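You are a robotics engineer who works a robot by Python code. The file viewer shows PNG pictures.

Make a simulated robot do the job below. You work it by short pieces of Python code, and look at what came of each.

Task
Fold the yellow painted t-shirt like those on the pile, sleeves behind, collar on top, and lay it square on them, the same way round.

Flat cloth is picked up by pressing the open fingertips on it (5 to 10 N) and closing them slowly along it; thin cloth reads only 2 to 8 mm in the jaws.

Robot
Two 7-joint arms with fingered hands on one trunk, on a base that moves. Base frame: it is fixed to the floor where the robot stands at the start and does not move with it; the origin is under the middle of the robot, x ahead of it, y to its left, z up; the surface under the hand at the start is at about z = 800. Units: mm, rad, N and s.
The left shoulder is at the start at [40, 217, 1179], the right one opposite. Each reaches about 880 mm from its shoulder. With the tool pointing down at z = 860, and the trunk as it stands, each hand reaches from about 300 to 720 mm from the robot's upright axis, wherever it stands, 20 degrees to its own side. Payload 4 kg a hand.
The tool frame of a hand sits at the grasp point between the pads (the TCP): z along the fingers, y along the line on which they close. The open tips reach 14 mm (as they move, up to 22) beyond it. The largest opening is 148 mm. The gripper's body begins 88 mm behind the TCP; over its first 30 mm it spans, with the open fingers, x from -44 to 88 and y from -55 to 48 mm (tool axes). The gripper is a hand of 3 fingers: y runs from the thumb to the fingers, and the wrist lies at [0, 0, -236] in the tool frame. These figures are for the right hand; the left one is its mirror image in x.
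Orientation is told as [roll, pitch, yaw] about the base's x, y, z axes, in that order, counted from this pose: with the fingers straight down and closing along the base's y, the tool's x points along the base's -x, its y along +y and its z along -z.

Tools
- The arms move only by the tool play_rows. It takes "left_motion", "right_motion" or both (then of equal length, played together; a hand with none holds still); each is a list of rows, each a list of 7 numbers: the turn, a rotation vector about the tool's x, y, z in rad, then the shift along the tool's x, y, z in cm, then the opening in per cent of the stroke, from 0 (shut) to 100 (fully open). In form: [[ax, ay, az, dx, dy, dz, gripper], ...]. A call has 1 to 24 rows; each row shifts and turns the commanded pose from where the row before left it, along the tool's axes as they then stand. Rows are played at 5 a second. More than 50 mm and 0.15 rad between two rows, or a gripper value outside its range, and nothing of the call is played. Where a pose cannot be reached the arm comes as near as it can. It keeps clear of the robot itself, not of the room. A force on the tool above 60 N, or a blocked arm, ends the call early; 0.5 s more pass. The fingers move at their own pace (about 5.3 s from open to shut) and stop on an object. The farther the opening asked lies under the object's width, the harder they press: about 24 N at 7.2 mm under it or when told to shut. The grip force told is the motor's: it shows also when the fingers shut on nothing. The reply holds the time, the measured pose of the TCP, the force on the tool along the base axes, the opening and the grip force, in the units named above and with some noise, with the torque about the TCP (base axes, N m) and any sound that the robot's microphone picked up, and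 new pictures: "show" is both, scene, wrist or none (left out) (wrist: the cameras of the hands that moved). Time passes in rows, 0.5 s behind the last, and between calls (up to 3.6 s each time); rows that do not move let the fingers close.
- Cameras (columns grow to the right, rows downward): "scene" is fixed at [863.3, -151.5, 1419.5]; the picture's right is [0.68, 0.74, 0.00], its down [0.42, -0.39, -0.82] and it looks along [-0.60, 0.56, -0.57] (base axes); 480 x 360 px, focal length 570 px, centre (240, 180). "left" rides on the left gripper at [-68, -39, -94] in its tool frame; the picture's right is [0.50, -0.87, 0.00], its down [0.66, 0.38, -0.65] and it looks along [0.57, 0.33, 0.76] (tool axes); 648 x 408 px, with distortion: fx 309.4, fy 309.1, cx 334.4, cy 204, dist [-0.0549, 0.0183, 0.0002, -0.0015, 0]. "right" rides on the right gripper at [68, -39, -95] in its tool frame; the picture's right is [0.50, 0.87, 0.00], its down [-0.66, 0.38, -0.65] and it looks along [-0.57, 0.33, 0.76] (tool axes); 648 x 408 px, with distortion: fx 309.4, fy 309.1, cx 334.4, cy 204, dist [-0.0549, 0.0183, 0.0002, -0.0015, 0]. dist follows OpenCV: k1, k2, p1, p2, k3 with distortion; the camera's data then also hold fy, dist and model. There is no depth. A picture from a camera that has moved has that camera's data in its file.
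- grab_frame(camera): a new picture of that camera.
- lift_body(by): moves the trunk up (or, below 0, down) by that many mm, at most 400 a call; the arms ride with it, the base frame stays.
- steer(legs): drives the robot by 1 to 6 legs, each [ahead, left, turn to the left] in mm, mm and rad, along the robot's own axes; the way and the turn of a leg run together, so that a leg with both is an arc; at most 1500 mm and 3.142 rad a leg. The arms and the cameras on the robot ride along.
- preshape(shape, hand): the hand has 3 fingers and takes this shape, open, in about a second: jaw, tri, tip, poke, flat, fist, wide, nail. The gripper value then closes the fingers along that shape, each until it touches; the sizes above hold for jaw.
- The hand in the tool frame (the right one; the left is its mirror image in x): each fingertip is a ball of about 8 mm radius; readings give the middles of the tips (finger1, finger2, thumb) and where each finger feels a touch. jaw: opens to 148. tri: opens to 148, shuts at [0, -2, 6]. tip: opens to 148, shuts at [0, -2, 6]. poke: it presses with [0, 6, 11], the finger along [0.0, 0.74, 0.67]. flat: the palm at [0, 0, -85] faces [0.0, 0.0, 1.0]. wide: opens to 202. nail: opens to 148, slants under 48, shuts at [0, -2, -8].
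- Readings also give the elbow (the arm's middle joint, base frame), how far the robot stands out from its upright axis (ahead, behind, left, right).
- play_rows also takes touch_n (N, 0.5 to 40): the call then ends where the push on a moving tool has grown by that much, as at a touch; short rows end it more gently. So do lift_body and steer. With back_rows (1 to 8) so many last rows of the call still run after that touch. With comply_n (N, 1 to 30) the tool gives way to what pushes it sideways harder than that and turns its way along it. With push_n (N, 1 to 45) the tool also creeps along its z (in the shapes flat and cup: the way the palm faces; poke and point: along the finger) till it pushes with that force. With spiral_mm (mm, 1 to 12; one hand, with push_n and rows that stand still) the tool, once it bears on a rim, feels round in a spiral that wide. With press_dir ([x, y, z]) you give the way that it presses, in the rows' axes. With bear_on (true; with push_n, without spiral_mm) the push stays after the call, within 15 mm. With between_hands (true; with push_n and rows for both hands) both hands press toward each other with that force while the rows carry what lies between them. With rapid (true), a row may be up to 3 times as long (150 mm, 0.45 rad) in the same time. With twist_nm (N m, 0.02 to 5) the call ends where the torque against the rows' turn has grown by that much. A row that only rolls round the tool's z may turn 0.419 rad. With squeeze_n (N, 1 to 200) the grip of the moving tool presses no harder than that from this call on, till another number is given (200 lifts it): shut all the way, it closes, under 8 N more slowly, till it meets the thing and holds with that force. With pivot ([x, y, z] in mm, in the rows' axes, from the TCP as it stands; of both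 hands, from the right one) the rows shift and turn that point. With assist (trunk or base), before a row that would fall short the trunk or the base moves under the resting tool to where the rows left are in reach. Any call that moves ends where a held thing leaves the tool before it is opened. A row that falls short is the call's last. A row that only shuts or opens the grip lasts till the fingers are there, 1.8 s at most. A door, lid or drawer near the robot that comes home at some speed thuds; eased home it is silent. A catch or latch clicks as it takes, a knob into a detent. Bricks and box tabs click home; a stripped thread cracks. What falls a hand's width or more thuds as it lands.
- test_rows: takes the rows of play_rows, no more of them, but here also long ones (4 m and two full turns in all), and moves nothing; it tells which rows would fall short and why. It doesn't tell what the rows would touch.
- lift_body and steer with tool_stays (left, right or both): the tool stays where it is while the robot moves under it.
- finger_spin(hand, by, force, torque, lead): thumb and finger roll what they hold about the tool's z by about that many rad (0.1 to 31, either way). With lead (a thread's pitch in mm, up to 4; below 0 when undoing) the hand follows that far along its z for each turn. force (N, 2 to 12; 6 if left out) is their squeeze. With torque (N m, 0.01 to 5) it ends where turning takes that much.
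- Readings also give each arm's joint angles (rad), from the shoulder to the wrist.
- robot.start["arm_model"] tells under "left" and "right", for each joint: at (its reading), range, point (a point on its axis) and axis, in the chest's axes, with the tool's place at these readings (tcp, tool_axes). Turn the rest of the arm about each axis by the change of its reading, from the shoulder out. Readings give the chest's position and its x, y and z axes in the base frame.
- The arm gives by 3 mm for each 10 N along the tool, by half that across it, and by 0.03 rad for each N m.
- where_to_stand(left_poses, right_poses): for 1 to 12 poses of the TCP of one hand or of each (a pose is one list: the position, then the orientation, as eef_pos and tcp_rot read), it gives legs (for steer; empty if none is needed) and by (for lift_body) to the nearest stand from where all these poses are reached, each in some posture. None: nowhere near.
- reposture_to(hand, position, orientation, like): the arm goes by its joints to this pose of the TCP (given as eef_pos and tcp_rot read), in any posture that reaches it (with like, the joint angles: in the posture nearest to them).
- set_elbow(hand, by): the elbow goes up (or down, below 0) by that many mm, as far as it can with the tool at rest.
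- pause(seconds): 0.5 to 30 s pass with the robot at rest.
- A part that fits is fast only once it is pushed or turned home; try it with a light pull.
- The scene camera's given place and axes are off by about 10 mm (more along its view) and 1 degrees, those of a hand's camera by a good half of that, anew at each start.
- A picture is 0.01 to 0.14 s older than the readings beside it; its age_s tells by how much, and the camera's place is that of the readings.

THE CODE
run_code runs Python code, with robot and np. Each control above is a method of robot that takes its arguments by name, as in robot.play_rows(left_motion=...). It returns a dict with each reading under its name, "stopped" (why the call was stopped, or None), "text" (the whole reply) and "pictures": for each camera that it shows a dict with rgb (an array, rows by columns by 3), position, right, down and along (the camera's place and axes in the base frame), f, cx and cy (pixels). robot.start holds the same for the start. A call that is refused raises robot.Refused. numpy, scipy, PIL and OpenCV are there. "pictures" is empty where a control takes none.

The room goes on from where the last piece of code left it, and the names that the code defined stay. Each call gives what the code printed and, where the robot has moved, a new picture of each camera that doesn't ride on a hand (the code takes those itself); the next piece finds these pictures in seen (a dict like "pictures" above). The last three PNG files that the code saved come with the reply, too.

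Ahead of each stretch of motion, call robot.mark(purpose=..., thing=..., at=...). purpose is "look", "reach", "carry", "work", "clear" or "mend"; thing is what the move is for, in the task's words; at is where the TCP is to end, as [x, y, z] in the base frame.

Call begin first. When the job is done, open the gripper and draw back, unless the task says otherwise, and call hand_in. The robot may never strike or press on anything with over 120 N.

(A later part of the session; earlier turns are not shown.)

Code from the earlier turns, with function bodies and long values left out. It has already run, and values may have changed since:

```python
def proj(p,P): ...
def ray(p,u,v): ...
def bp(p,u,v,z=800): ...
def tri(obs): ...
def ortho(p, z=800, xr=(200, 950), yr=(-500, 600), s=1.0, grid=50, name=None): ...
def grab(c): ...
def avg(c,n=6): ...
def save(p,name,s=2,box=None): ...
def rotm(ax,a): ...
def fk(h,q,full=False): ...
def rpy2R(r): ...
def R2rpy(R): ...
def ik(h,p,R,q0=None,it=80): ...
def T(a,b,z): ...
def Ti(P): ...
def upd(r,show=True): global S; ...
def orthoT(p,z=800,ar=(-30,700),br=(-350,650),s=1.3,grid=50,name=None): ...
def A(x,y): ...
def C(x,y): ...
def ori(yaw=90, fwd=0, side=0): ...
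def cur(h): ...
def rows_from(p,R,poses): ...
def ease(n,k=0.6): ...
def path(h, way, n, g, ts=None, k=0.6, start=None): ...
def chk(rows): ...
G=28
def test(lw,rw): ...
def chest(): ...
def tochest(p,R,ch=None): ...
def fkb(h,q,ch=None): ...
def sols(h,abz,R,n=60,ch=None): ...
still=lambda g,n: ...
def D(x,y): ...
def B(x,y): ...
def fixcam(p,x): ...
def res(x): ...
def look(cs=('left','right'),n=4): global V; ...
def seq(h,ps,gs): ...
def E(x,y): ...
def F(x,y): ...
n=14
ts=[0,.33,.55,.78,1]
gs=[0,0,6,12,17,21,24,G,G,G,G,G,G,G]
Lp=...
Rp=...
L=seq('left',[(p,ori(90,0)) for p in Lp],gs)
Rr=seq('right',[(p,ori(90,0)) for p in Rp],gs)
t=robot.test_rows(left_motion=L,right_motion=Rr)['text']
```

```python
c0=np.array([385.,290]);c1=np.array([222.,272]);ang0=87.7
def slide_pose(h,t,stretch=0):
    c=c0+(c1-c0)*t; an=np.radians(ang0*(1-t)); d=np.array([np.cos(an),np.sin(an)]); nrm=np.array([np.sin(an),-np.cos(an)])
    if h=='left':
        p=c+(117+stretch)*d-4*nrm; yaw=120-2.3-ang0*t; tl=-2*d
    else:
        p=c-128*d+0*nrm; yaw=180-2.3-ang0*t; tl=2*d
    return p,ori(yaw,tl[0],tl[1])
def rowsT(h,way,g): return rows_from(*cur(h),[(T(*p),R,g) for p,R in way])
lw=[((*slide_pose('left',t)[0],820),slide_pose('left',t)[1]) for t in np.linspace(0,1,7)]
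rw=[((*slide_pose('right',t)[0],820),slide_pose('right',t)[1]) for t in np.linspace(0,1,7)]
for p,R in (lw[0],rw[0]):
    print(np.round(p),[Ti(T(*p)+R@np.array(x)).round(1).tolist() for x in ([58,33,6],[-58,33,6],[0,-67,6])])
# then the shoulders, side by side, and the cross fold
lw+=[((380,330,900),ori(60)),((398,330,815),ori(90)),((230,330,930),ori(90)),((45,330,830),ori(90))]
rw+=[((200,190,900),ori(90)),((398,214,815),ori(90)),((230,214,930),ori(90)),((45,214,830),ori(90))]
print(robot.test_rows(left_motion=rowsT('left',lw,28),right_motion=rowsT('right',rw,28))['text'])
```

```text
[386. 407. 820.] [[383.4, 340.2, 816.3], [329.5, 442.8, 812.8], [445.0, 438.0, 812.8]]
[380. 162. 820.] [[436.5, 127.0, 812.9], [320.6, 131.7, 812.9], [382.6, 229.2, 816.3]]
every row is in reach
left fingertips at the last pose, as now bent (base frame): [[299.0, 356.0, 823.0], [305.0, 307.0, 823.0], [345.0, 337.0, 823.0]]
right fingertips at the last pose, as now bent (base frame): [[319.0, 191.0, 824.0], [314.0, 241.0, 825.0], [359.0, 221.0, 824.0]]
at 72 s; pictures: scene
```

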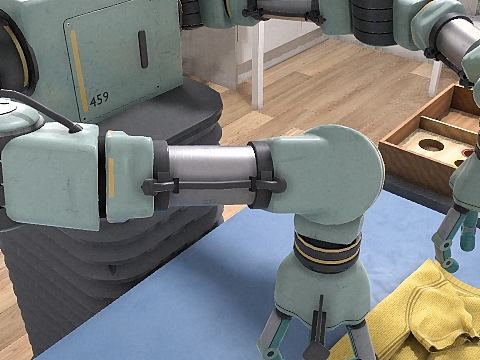

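```python
robot.mark(purpose='reach',thing='yellow t-shirt, both ends of the folded strip',at=T(395,409,818).round().tolist())
n=15
pL,RL=slide_pose('left',0);pR,RR=slide_pose('right',0)
L=path('left',[((395,409,828),RL)],n,60)
Rr=path('right',[((*pR,826),RR)],n,80)
print(chk(L),chk(Rr))
r=upd(robot.play_rows(left_motion=L,right_motion=Rr))
r=upd(robot.play_rows(left_motion=still(60,6),right_motion=still(80,6),push_n=3.5))
print(r['text'])
look(('scene','left','right'))
```

```text
(15, np.float64(0.042), np.float64(9.2)) (15, np.float64(0.133), np.float64(9.5))
t 76.0 stopped None base [40.8, 240.3, 0.121] chest z 1124.1
  left abz [394.5 409.9 827. ] rpy [  1.1   1.9 124.7] F [0.0, -0.1, 0.0] w 88.6 gf 0.0 elbow [395.0, 581.0, 1095.0]
  right abz [380.  163.  826.2] rpy [  -2.3   -0.2 -175.4] F [0.1, 0.0, 0.9] w 116.9 gf 0.0 elbow [467.0, 10.0, 1129.0]
t 78.0 stopped None base [40.8, 240.3, 0.121] chest z 1124.1
  left abz [394.3 409.8 819.8] rpy [  1.1   1.9 124.7] F [1.0, -0.3, 2.8] w 89.0 gf 0.0 elbow [395.0, 580.0, 1090.0]
  right abz [379.3 162.3 822.2] rpy [  -2.3   -0.2 -175.4] F [-0.2, 0.8, 1.0] w 118.9 gf 0.0 elbow [467.0, 10.0, 1126.0]
time_s: 78.0
left_eef_pos: [653.5, 454.7, 819.8]
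left_tcp_rot: [0.019, 0.033, 2.176]
left_contact_force: [1.0, -0.3, 2.8]
left_mean force: [0.39, -0.07, 1.16]
left_ft_torque: [0.05, 0.07, 0.0]
left_grip_width: 89.0
left_finger_force: 0.0
left_shape: jaw
left_fingertips: [[-45.5, 25.6, 6.2], [46.4, 26.0, 5.5], [0.3, -51.9, 6.5]]
left_joint angles: [1.478, 0.286, -1.613, 0.946, -2.105, 1.726, 0.616]
left_elbow: [395.0, 580.0, 1090.0]
right_eef_pos: [668.7, 207.2, 822.2]
right_tcp_rot: [-0.04, -0.003, -3.061]
right_contact_force: [-0.2, 0.8, 1.0]
right_mean force: [-0.28, 0.07, 1.09]
right_ft_torque: [-0.12, -0.05, 0.03]
right_grip_width: 118.9
right_finger_force: 0.0
right_shape: jaw
right_fingertips: [[58.2, 34.9, 5.9], [-58.1, 32.4, 5.5], [0.0, -66.8, 5.2]]
right_joint angles: [1.602, 0.262, -1.894, 1.038, -1.799, 1.529, -1.239]
right_elbow: [467.0, 10.0, 1126.0]
left joints allow a turn about the tool's z of: [3.665, -2.618]
right joints allow a turn about the tool's z of: [4.363, -1.745]
trunk travel left (down, up): [-295.0, 211.0]
robot x, y, heading: [40.8, 240.3, 0.121]
stands out: [720.0, 280.0, 360.0, 360.0]
chest position: [41.8, 244.6, 1124.1]
chest axes: [[0.9928, 0.1198, -0.0055], [-0.1198, 0.9928, -0.0001], [0.0054, 0.0008, 1.0]]
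at 78 s; pictures: scene, scene.png, left.png, right.png
```

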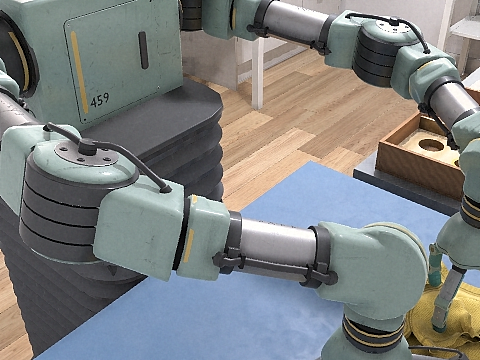

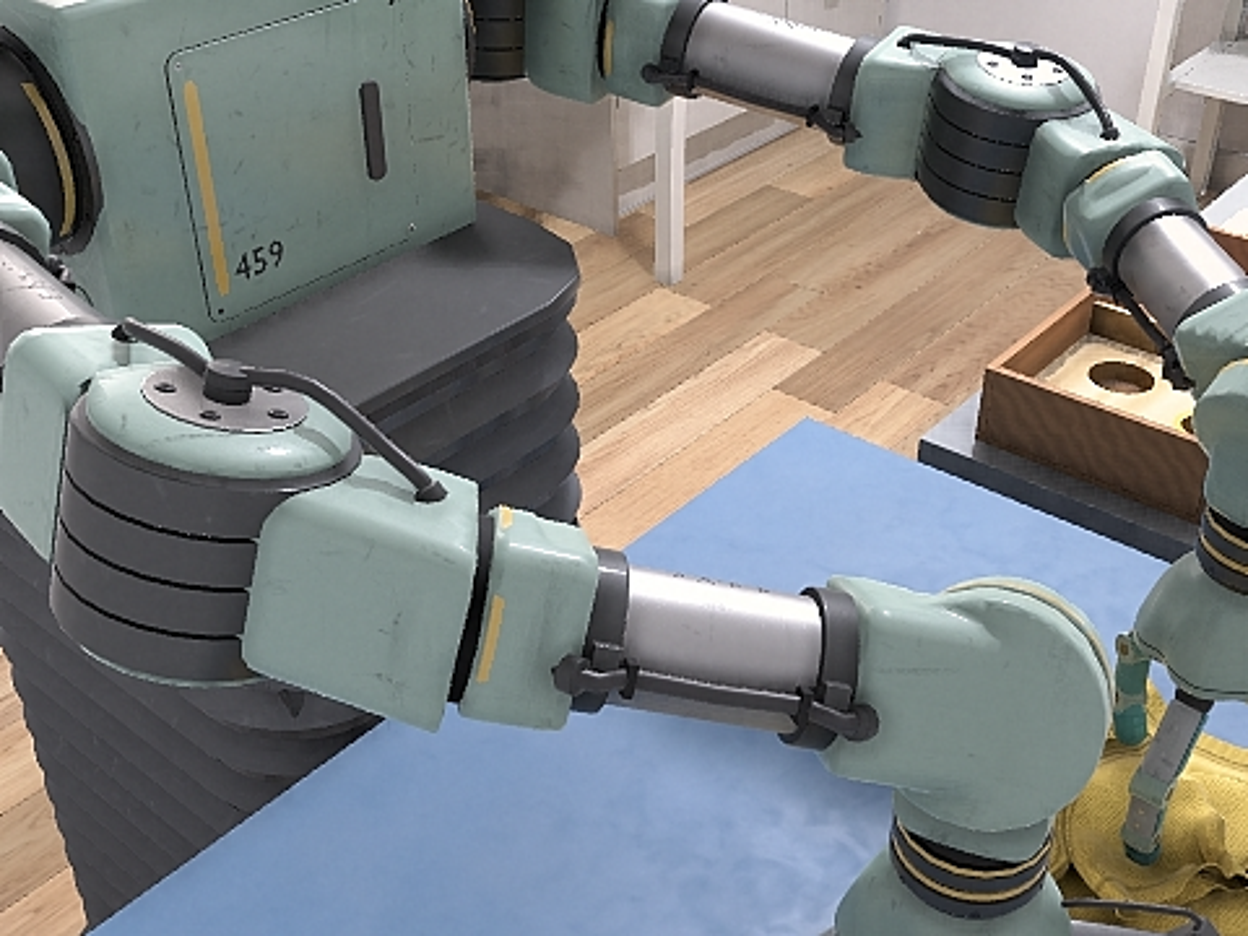

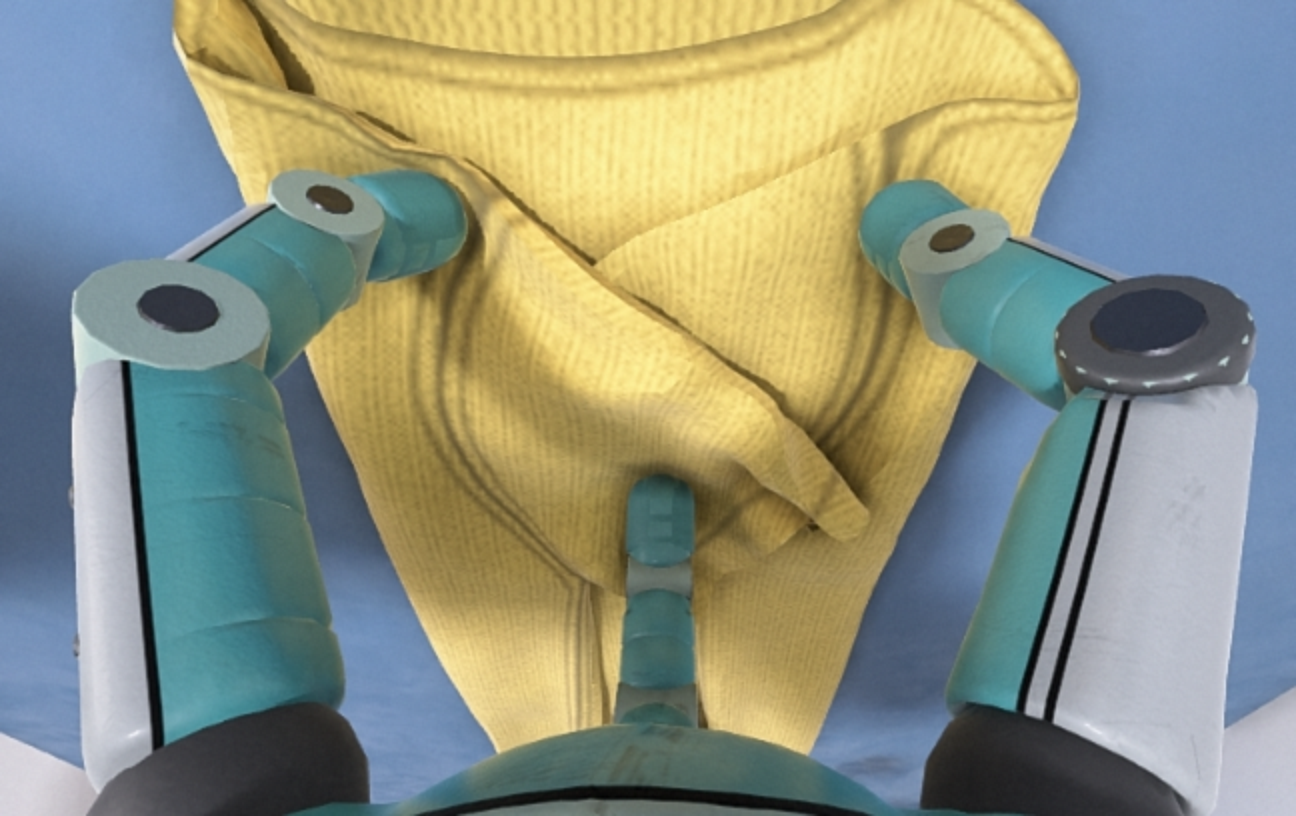

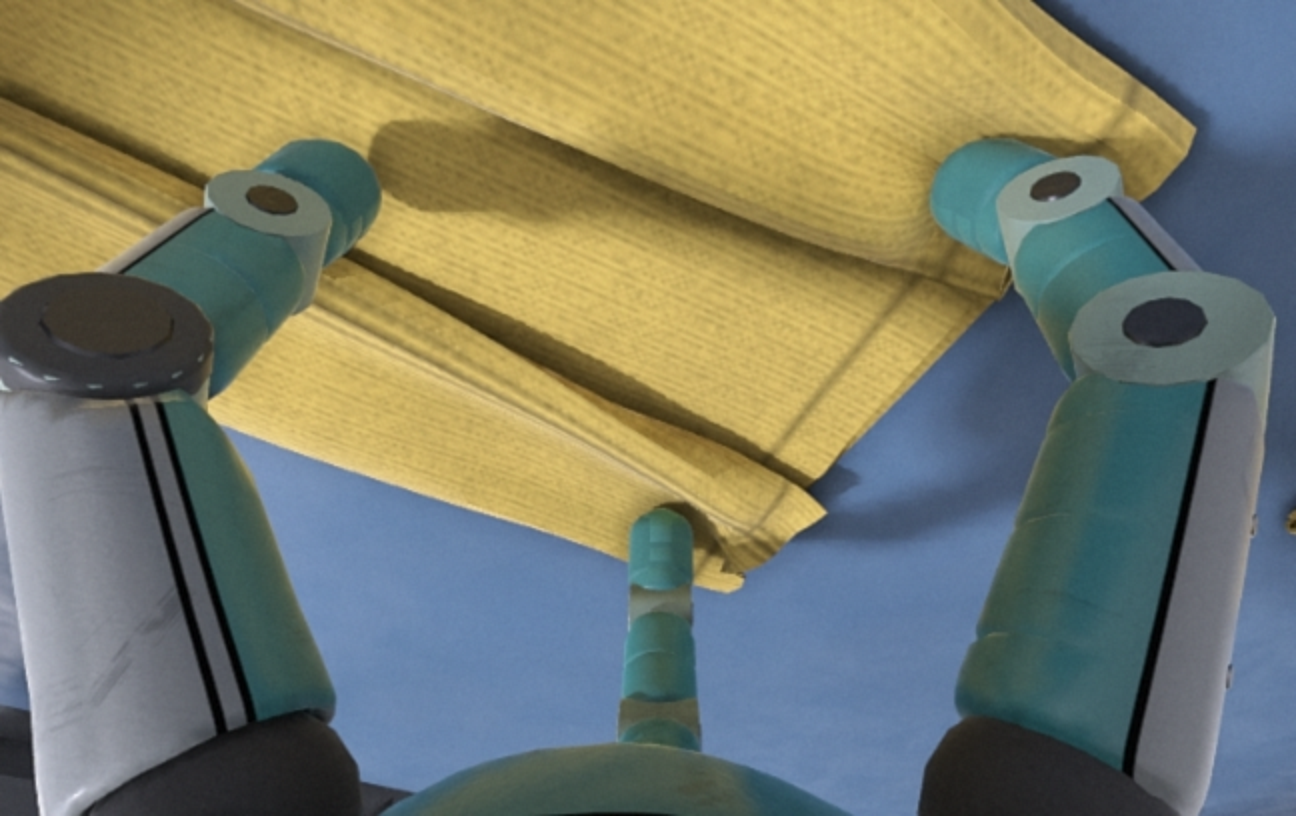

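```python
robot.mark(purpose='work',thing='yellow t-shirt, smooth the shoulders and slide the strip round',at=T(339,276,818).round().tolist())
n=8
zl=cur('left')[0][2];zr=cur('right')[0][2]
L=path('left',[((*pL,zl),RL)],n,list(np.linspace(60,79,n+1)[1:]),k=0)
r=upd(robot.play_rows(left_motion=L,right_motion=still(80,n),push_n=3.5))
look(('left','right'))
orthoT(V['left'],z=810,ar=(250,520),br=(250,550),s=3,name='b.png')
```

```text
t 80.3 stopped None base [40.8, 240.3, 0.121] chest z 1124.1
  left abz [385.3 407.2 818.7] rpy [  0.9   1.5 124.7] F [0.2, 0.1, 3.9] w 121.4 gf 18.2 elbow [393.0, 586.0, 1090.0]
  right abz [379.8 162.4 820. ] rpy [  -2.2    0.  -175.5] F [-0.2, 0.1, 3.4] w 118.9 gf 0.1 elbow [467.0, 11.0, 1125.0]
at 81 s; pictures: scene, left.png, right.png, b.png
```

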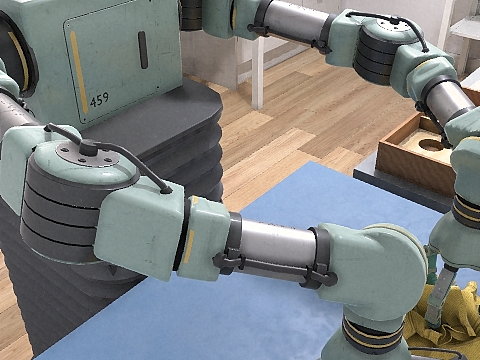

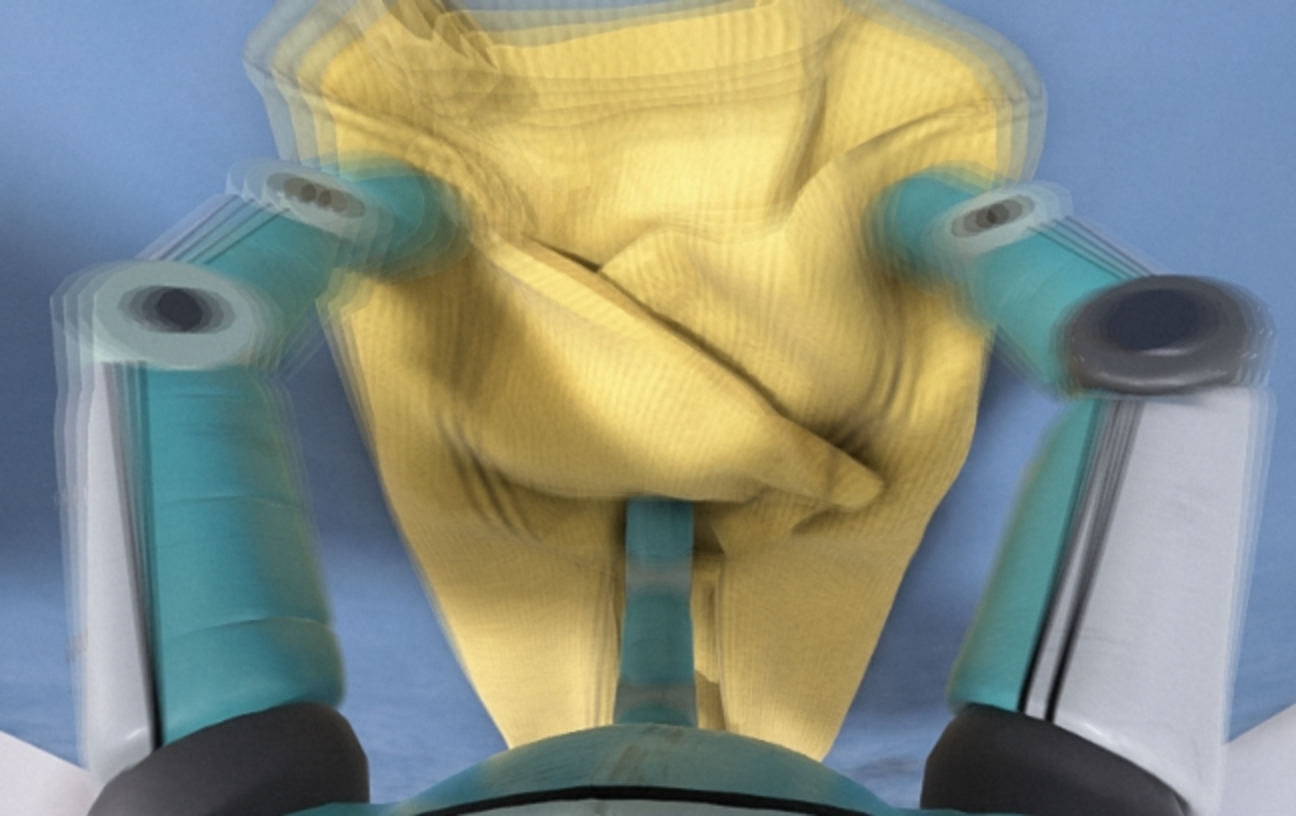

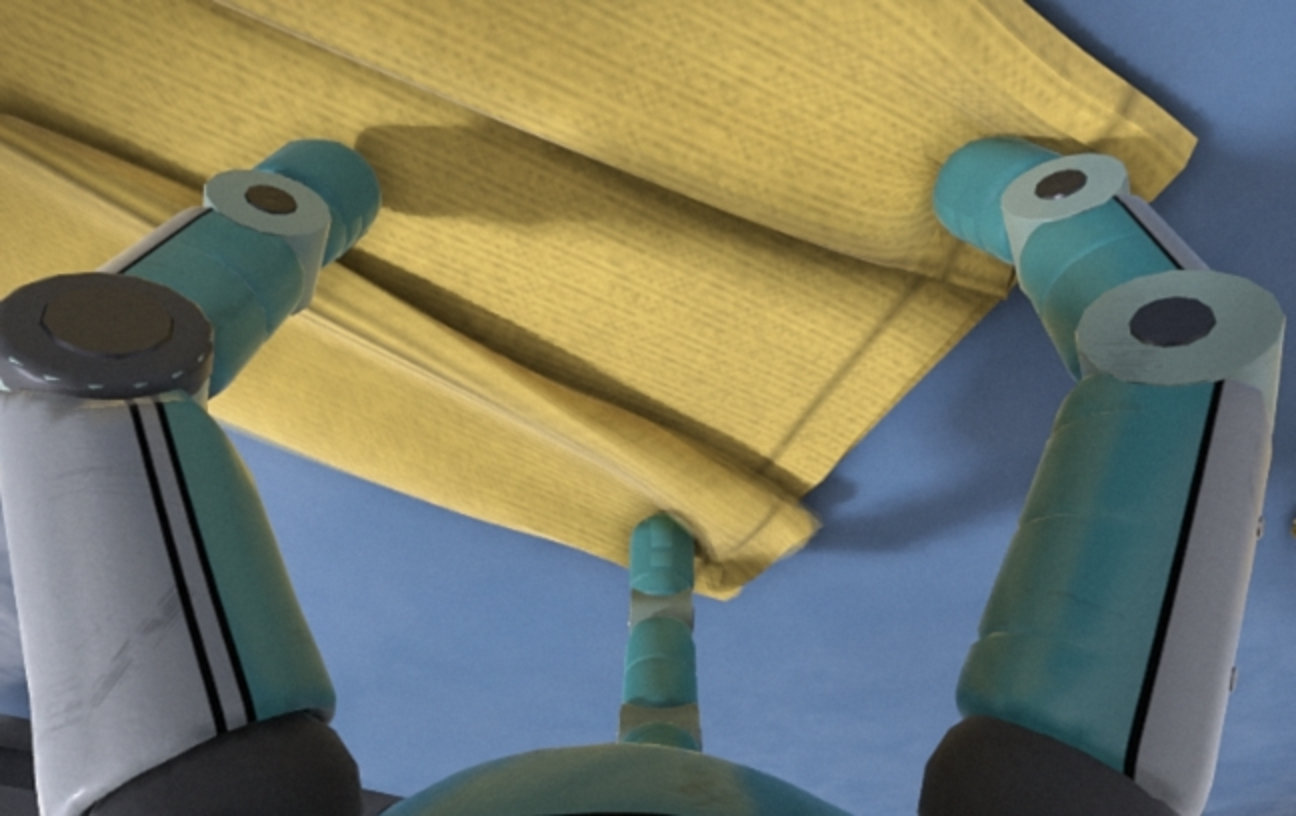

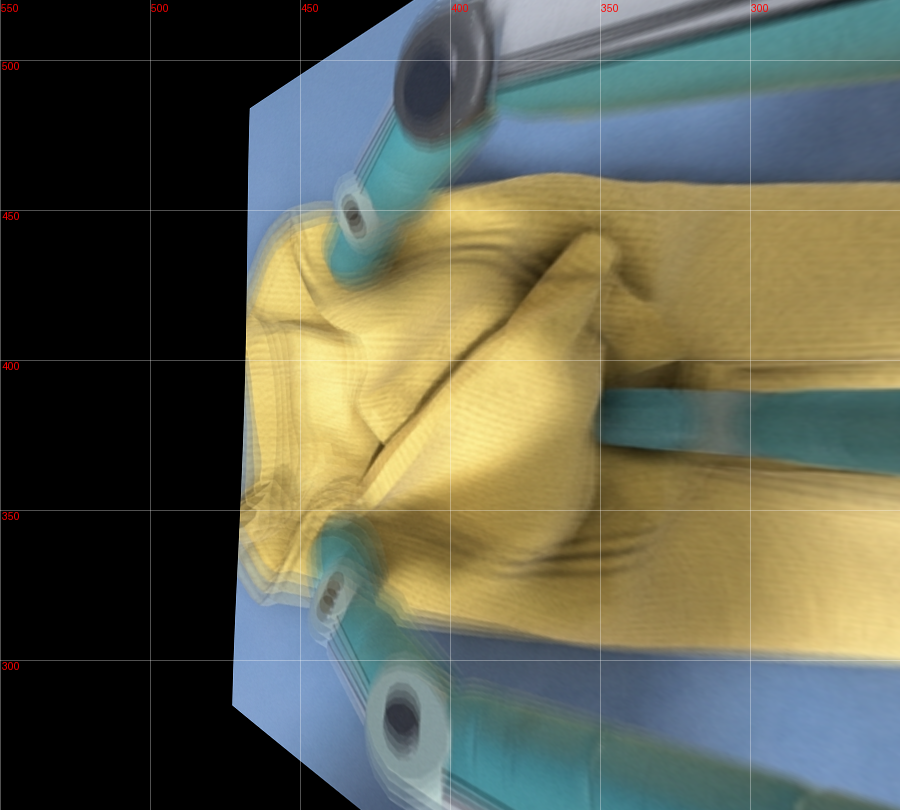

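```python
print(r['text'])
look(('left','scene'),n=1)
r=upd(robot.pause(seconds=0.5))
print(r['text'])
look(('left','scene'),n=3)
```

```text
time_s: 80.3
left_eef_pos: [644.9, 451.1, 818.7]
left_tcp_rot: [0.016, 0.026, 2.176]
left_contact_force: [0.2, 0.1, 3.9]
left_ft_torque: [0.04, 0.18, 0.01]
left_grip_width: 121.4
left_finger_force: 18.2
left_shape: jaw
left_fingertips: [[-57.8, 34.1, 5.9], [57.6, 33.1, 5.7], [-0.1, -65.6, 5.9]]
left_joint angles: [1.477, 0.304, -1.616, 1.011, -2.117, 1.728, 0.665]
left_elbow: [393.0, 586.0, 1090.0]
right_eef_pos: [669.2, 207.4, 820.0]
right_tcp_rot: [-0.038, 0.0, -3.063]
right_contact_force: [-0.2, 0.1, 3.4]
right_ft_torque: [-0.04, -0.17, 0.01]
right_grip_width: 118.9
right_finger_force: 0.1
right_shape: jaw
right_fingertips: [[58.2, 34.9, 5.9], [-58.0, 33.9, 6.2], [0.0, -66.8, 5.2]]
right_joint angles: [1.597, 0.26, -1.895, 1.033, -1.801, 1.525, -1.237]
right_elbow: [467.0, 11.0, 1125.0]
left joints allow a turn about the tool's z of: [3.665, -2.618]
right joints allow a turn about the tool's z of: [4.363, -1.745]
trunk travel left (down, up): [-295.0, 211.0]
robot x, y, heading: [40.8, 240.3, 0.121]
stands out: [720.0, 280.0, 370.0, 360.0]
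chest position: [41.4, 244.6, 1124.1]
chest axes: [[0.9928, 0.1198, -0.0051], [-0.1198, 0.9928, -0.0001], [0.0051, 0.0007, 1.0]]
t 82.5 stopped None base [40.8, 240.3, 0.121] chest z 1124.1
  left abz [385.9 407.4 819.1] rpy [  0.8   1.7 124.7] F [0.2, -0.1, 3.5] w 38.8 gf 0.6 elbow [393.0, 586.0, 1090.0]
  right abz [379.7 162.9 820.2] rpy [  -2.2    0.  -175.4] F [-0.7, 0.7, 4.1] w 119.1 gf 0.2 elbow [467.0, 11.0, 1125.0]
time_s: 82.5
left_eef_pos: [645.5, 451.3, 819.1]
left_tcp_rot: [0.014, 0.03, 2.176]
left_contact_force: [0.2, -0.1, 3.5]
left_mean force: [0.36, -0.44, 3.31]
left_ft_torque: [-0.1, -0.04, 0.0]
left_grip_width: 38.8
left_finger_force: 0.6
left_shape: jaw
left_fingertips: [[-22.0, 12.9, 5.4], [22.9, 12.8, 4.0], [0.3, -26.6, 4.7]]
left_joint angles: [1.477, 0.304, -1.614, 1.009, -2.117, 1.726, 0.663]
left_elbow: [393.0, 586.0, 1090.0]
right_eef_pos: [669.1, 207.9, 820.2]
right_tcp_rot: [-0.038, 0.0, -3.061]
right_contact_force: [-0.7, 0.7, 4.1]
right_mean force: [-0.65, 0.84, 4.24]
right_ft_torque: [-0.03, -0.24, 0.04]
right_grip_width: 119.1
right_finger_force: 0.2
right_shape: jaw
right_fingertips: [[58.6, 32.9, 6.2], [-58.0, 33.9, 6.2], [0.0, -66.8, 5.2]]
right_joint angles: [1.597, 0.258, -1.895, 1.033, -1.801, 1.524, -1.237]
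right_elbow: [467.0, 11.0, 1125.0]
trunk travel left (down, up): [-295.0, 211.0]
robot x, y, heading: [40.8, 240.3, 0.121]
stands out: [720.0, 280.0, 370.0, 360.0]
chest position: [41.2, 244.7, 1124.1]
chest axes: [[0.9928, 0.1198, -0.0049], [-0.1198, 0.9928, -0.0002], [0.0049, 0.0008, 1.0]]
at 83 s; pictures: scene, left.png, scene.png
```

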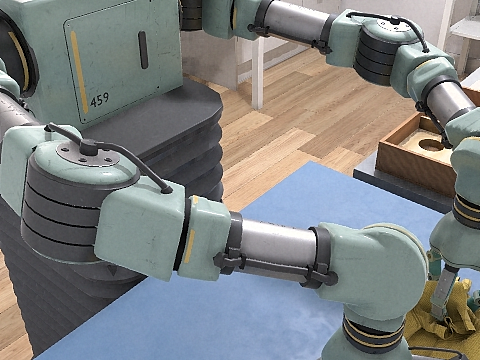

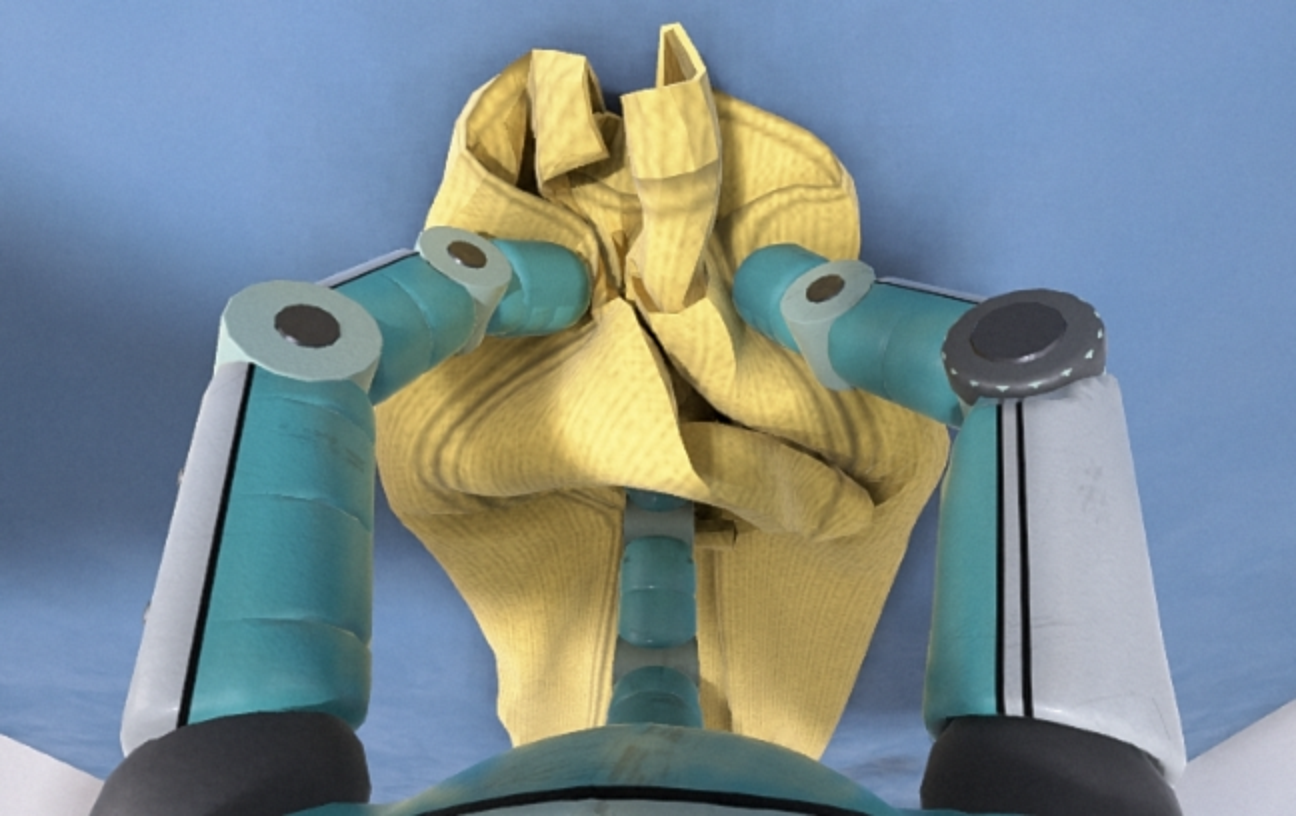

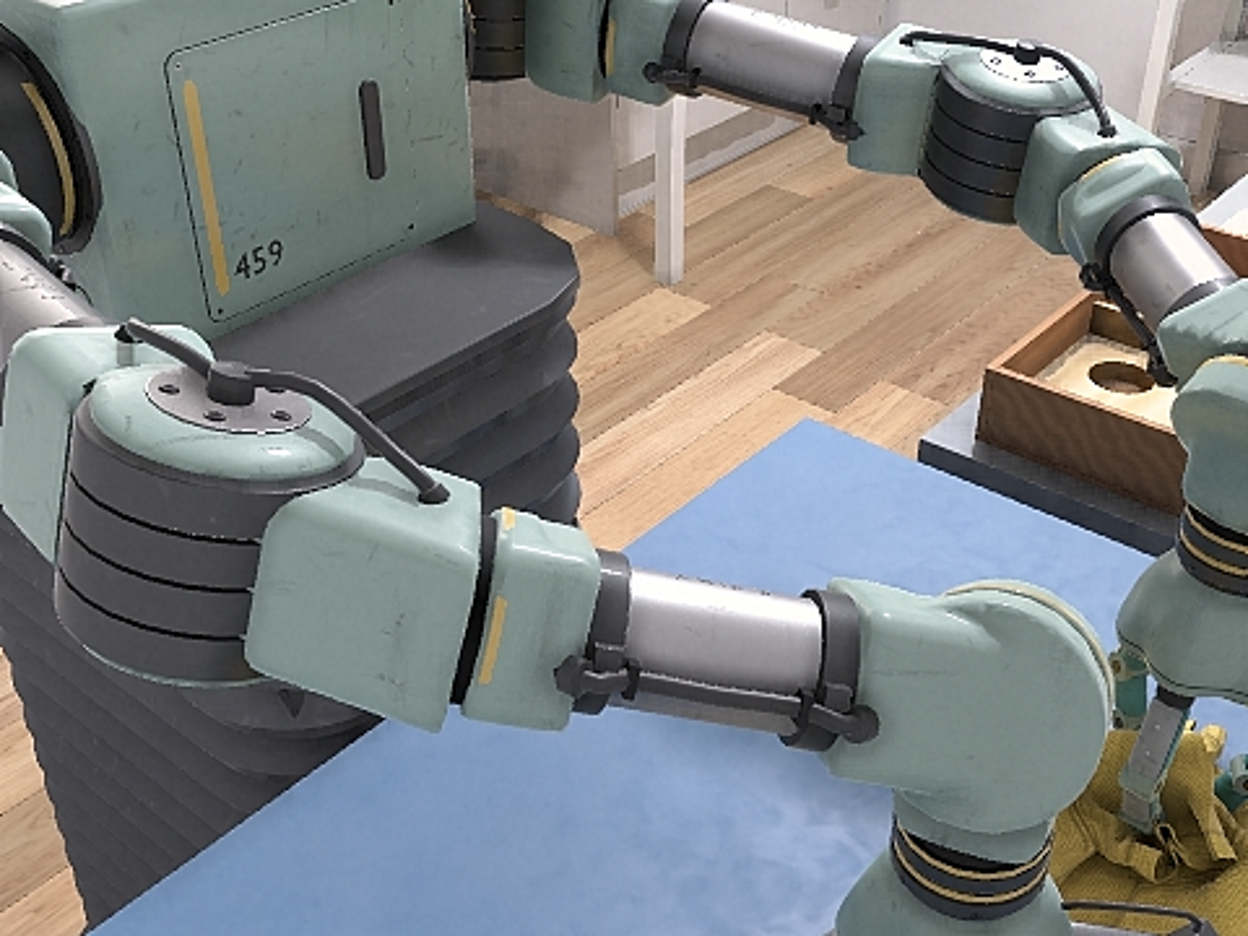

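```python
look(('left','right'),n=1)
print(robot.test_rows(left_motion=still(79,1))['text'])
```

```text
every row is in reach
left fingertips at the last pose, as now bent (base frame): [[623.0, 461.0, 812.0], [649.0, 424.0, 814.0], [668.0, 465.0, 812.0]]
at 83 s; pictures: scene, left.png, right.png
```

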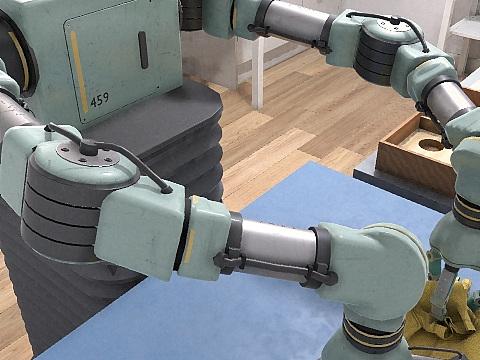

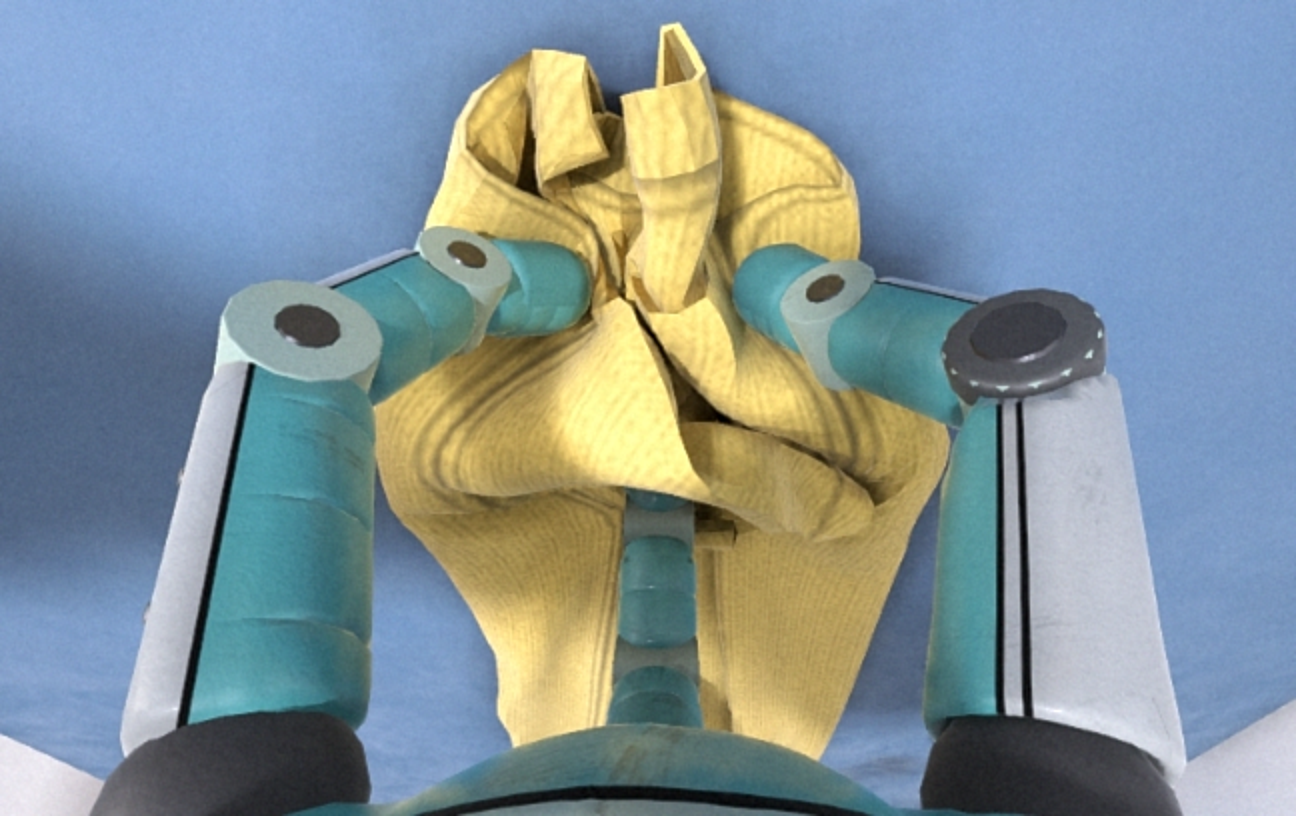

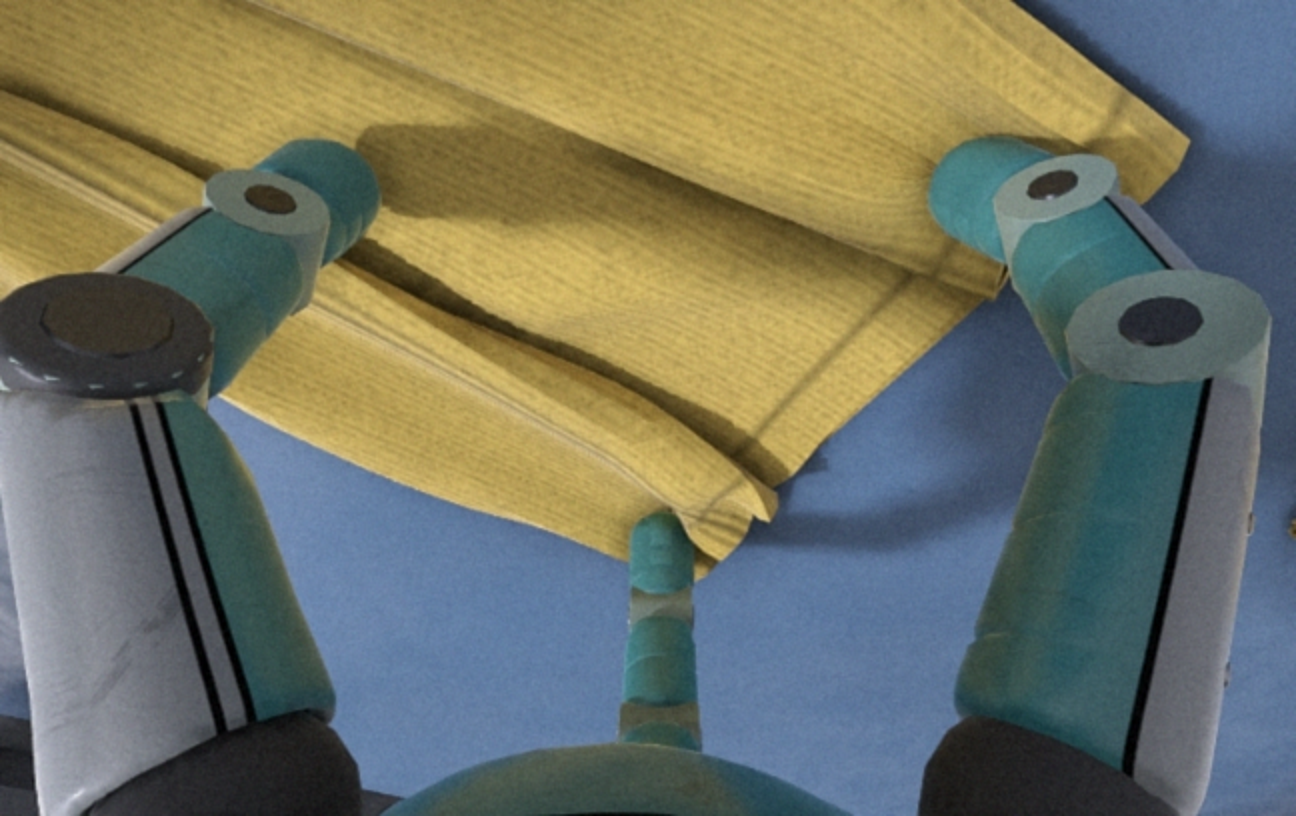

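```python
robot.mark(purpose='mend',thing='yellow t-shirt, spread the bunched shoulders flat again',at=T(388,436,860).round().tolist())
p0=Ti(cur('left')[0]);Rl=cur('left')[1]
gs=list(np.linspace(31,77,15))+[81,85,89,93,97,100,100]
ps=[(p0[0]+2*t,p0[1]+27*t,p0[2]-0.4) for t in np.linspace(0,1,16)[1:]]
ps+=[(p0[0]+2,p0[1]+28,p0[2]+dz) for dz in (5,14,24,34,42,47,50)]
L=seq('left',[(p,Rl) for p in ps],gs)
r=upd(robot.play_rows(left_motion=L))
look(('left','right'),n=1)
```

```text
t 88.3 stopped None base [40.8, 240.3, 0.121] chest z 1124.1
  left abz [389.7 434.6 867.9] rpy [  0.9   1.6 124.7] F [0.1, -0.3, 0.0] w 147.0 gf 0.0 elbow [387.0, 605.0, 1122.0]
  right abz [380.  163.  820.1] rpy [  -2.1    0.  -175.4] F [-0.9, -0.1, 2.9] w 118.9 gf 0.1 elbow [467.0, 12.0, 1125.0]
at 88 s; pictures: scene, left.png, right.png
```

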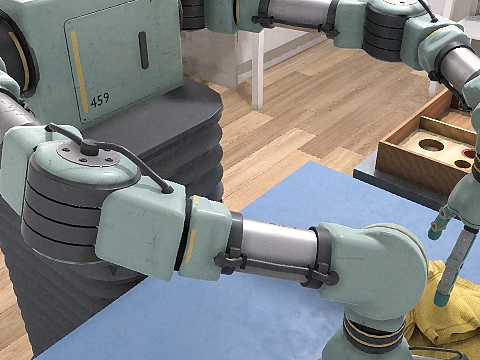

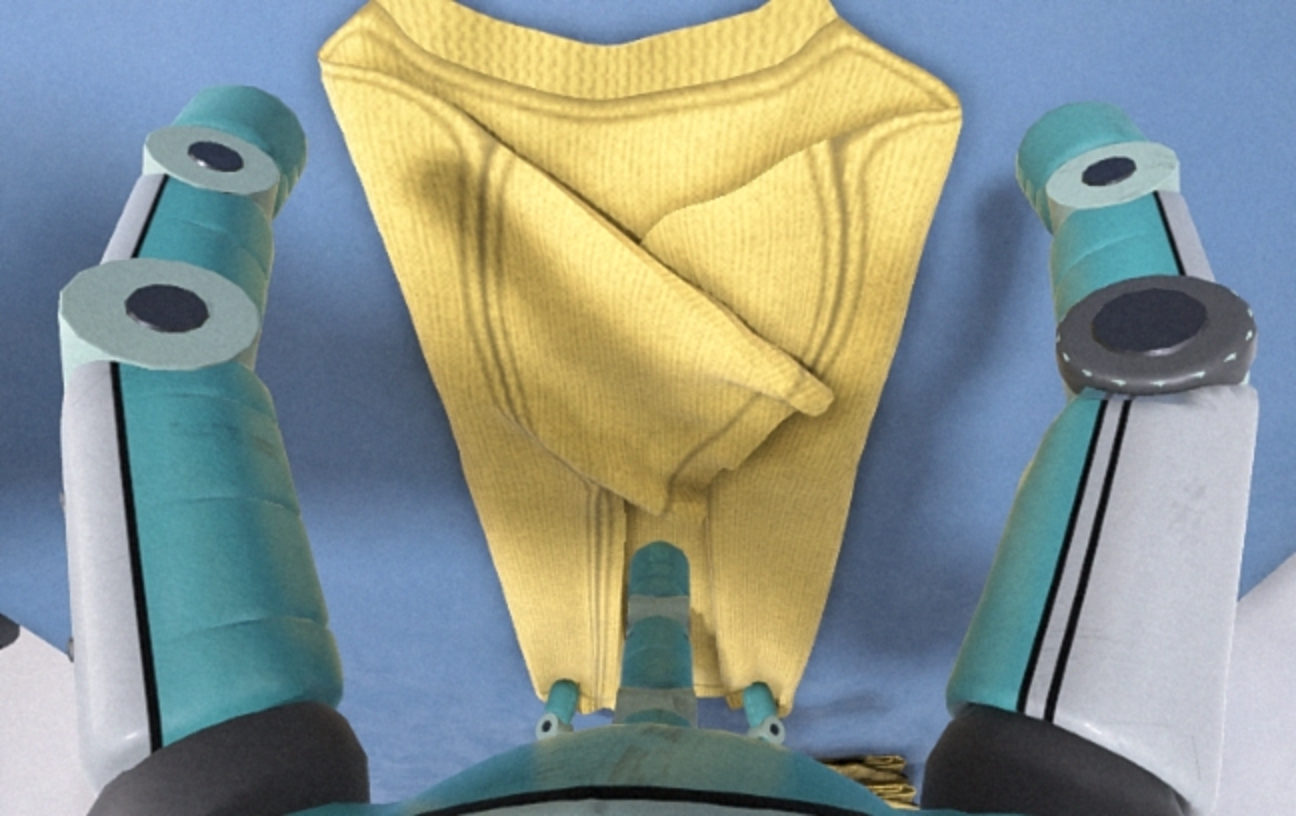

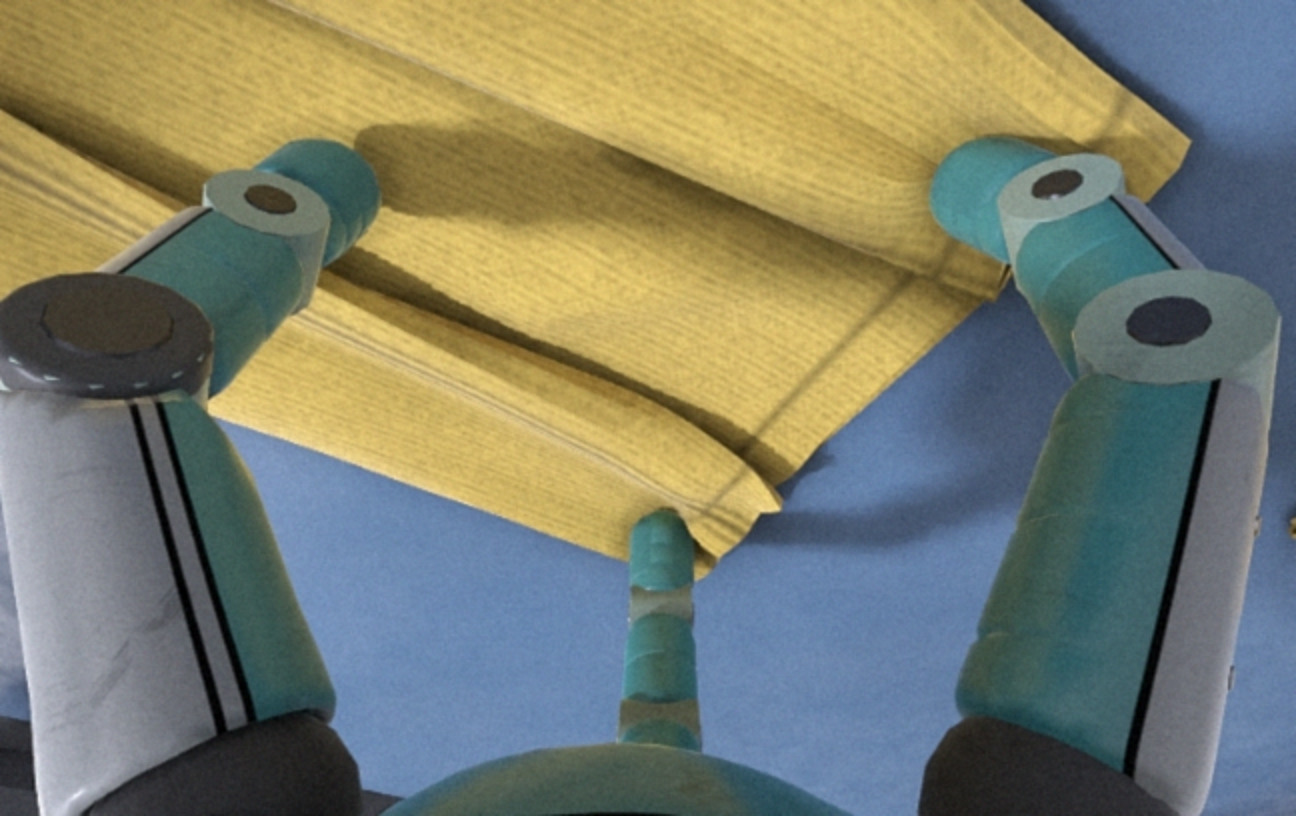

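```python
look(())
orthoT(V['left'],z=809,ar=(250,520),br=(50,560),s=2.4,name='a.png')
orthoT(V['right'],z=809,ar=(250,520),br=(50,560),s=2.4,name='b.png')
orthoT(V['scene'],z=809,ar=(250,520),br=(50,560),s=2.4,name='c.png')
```

```text
at 88 s; pictures: a.png, b.png, c.png
```

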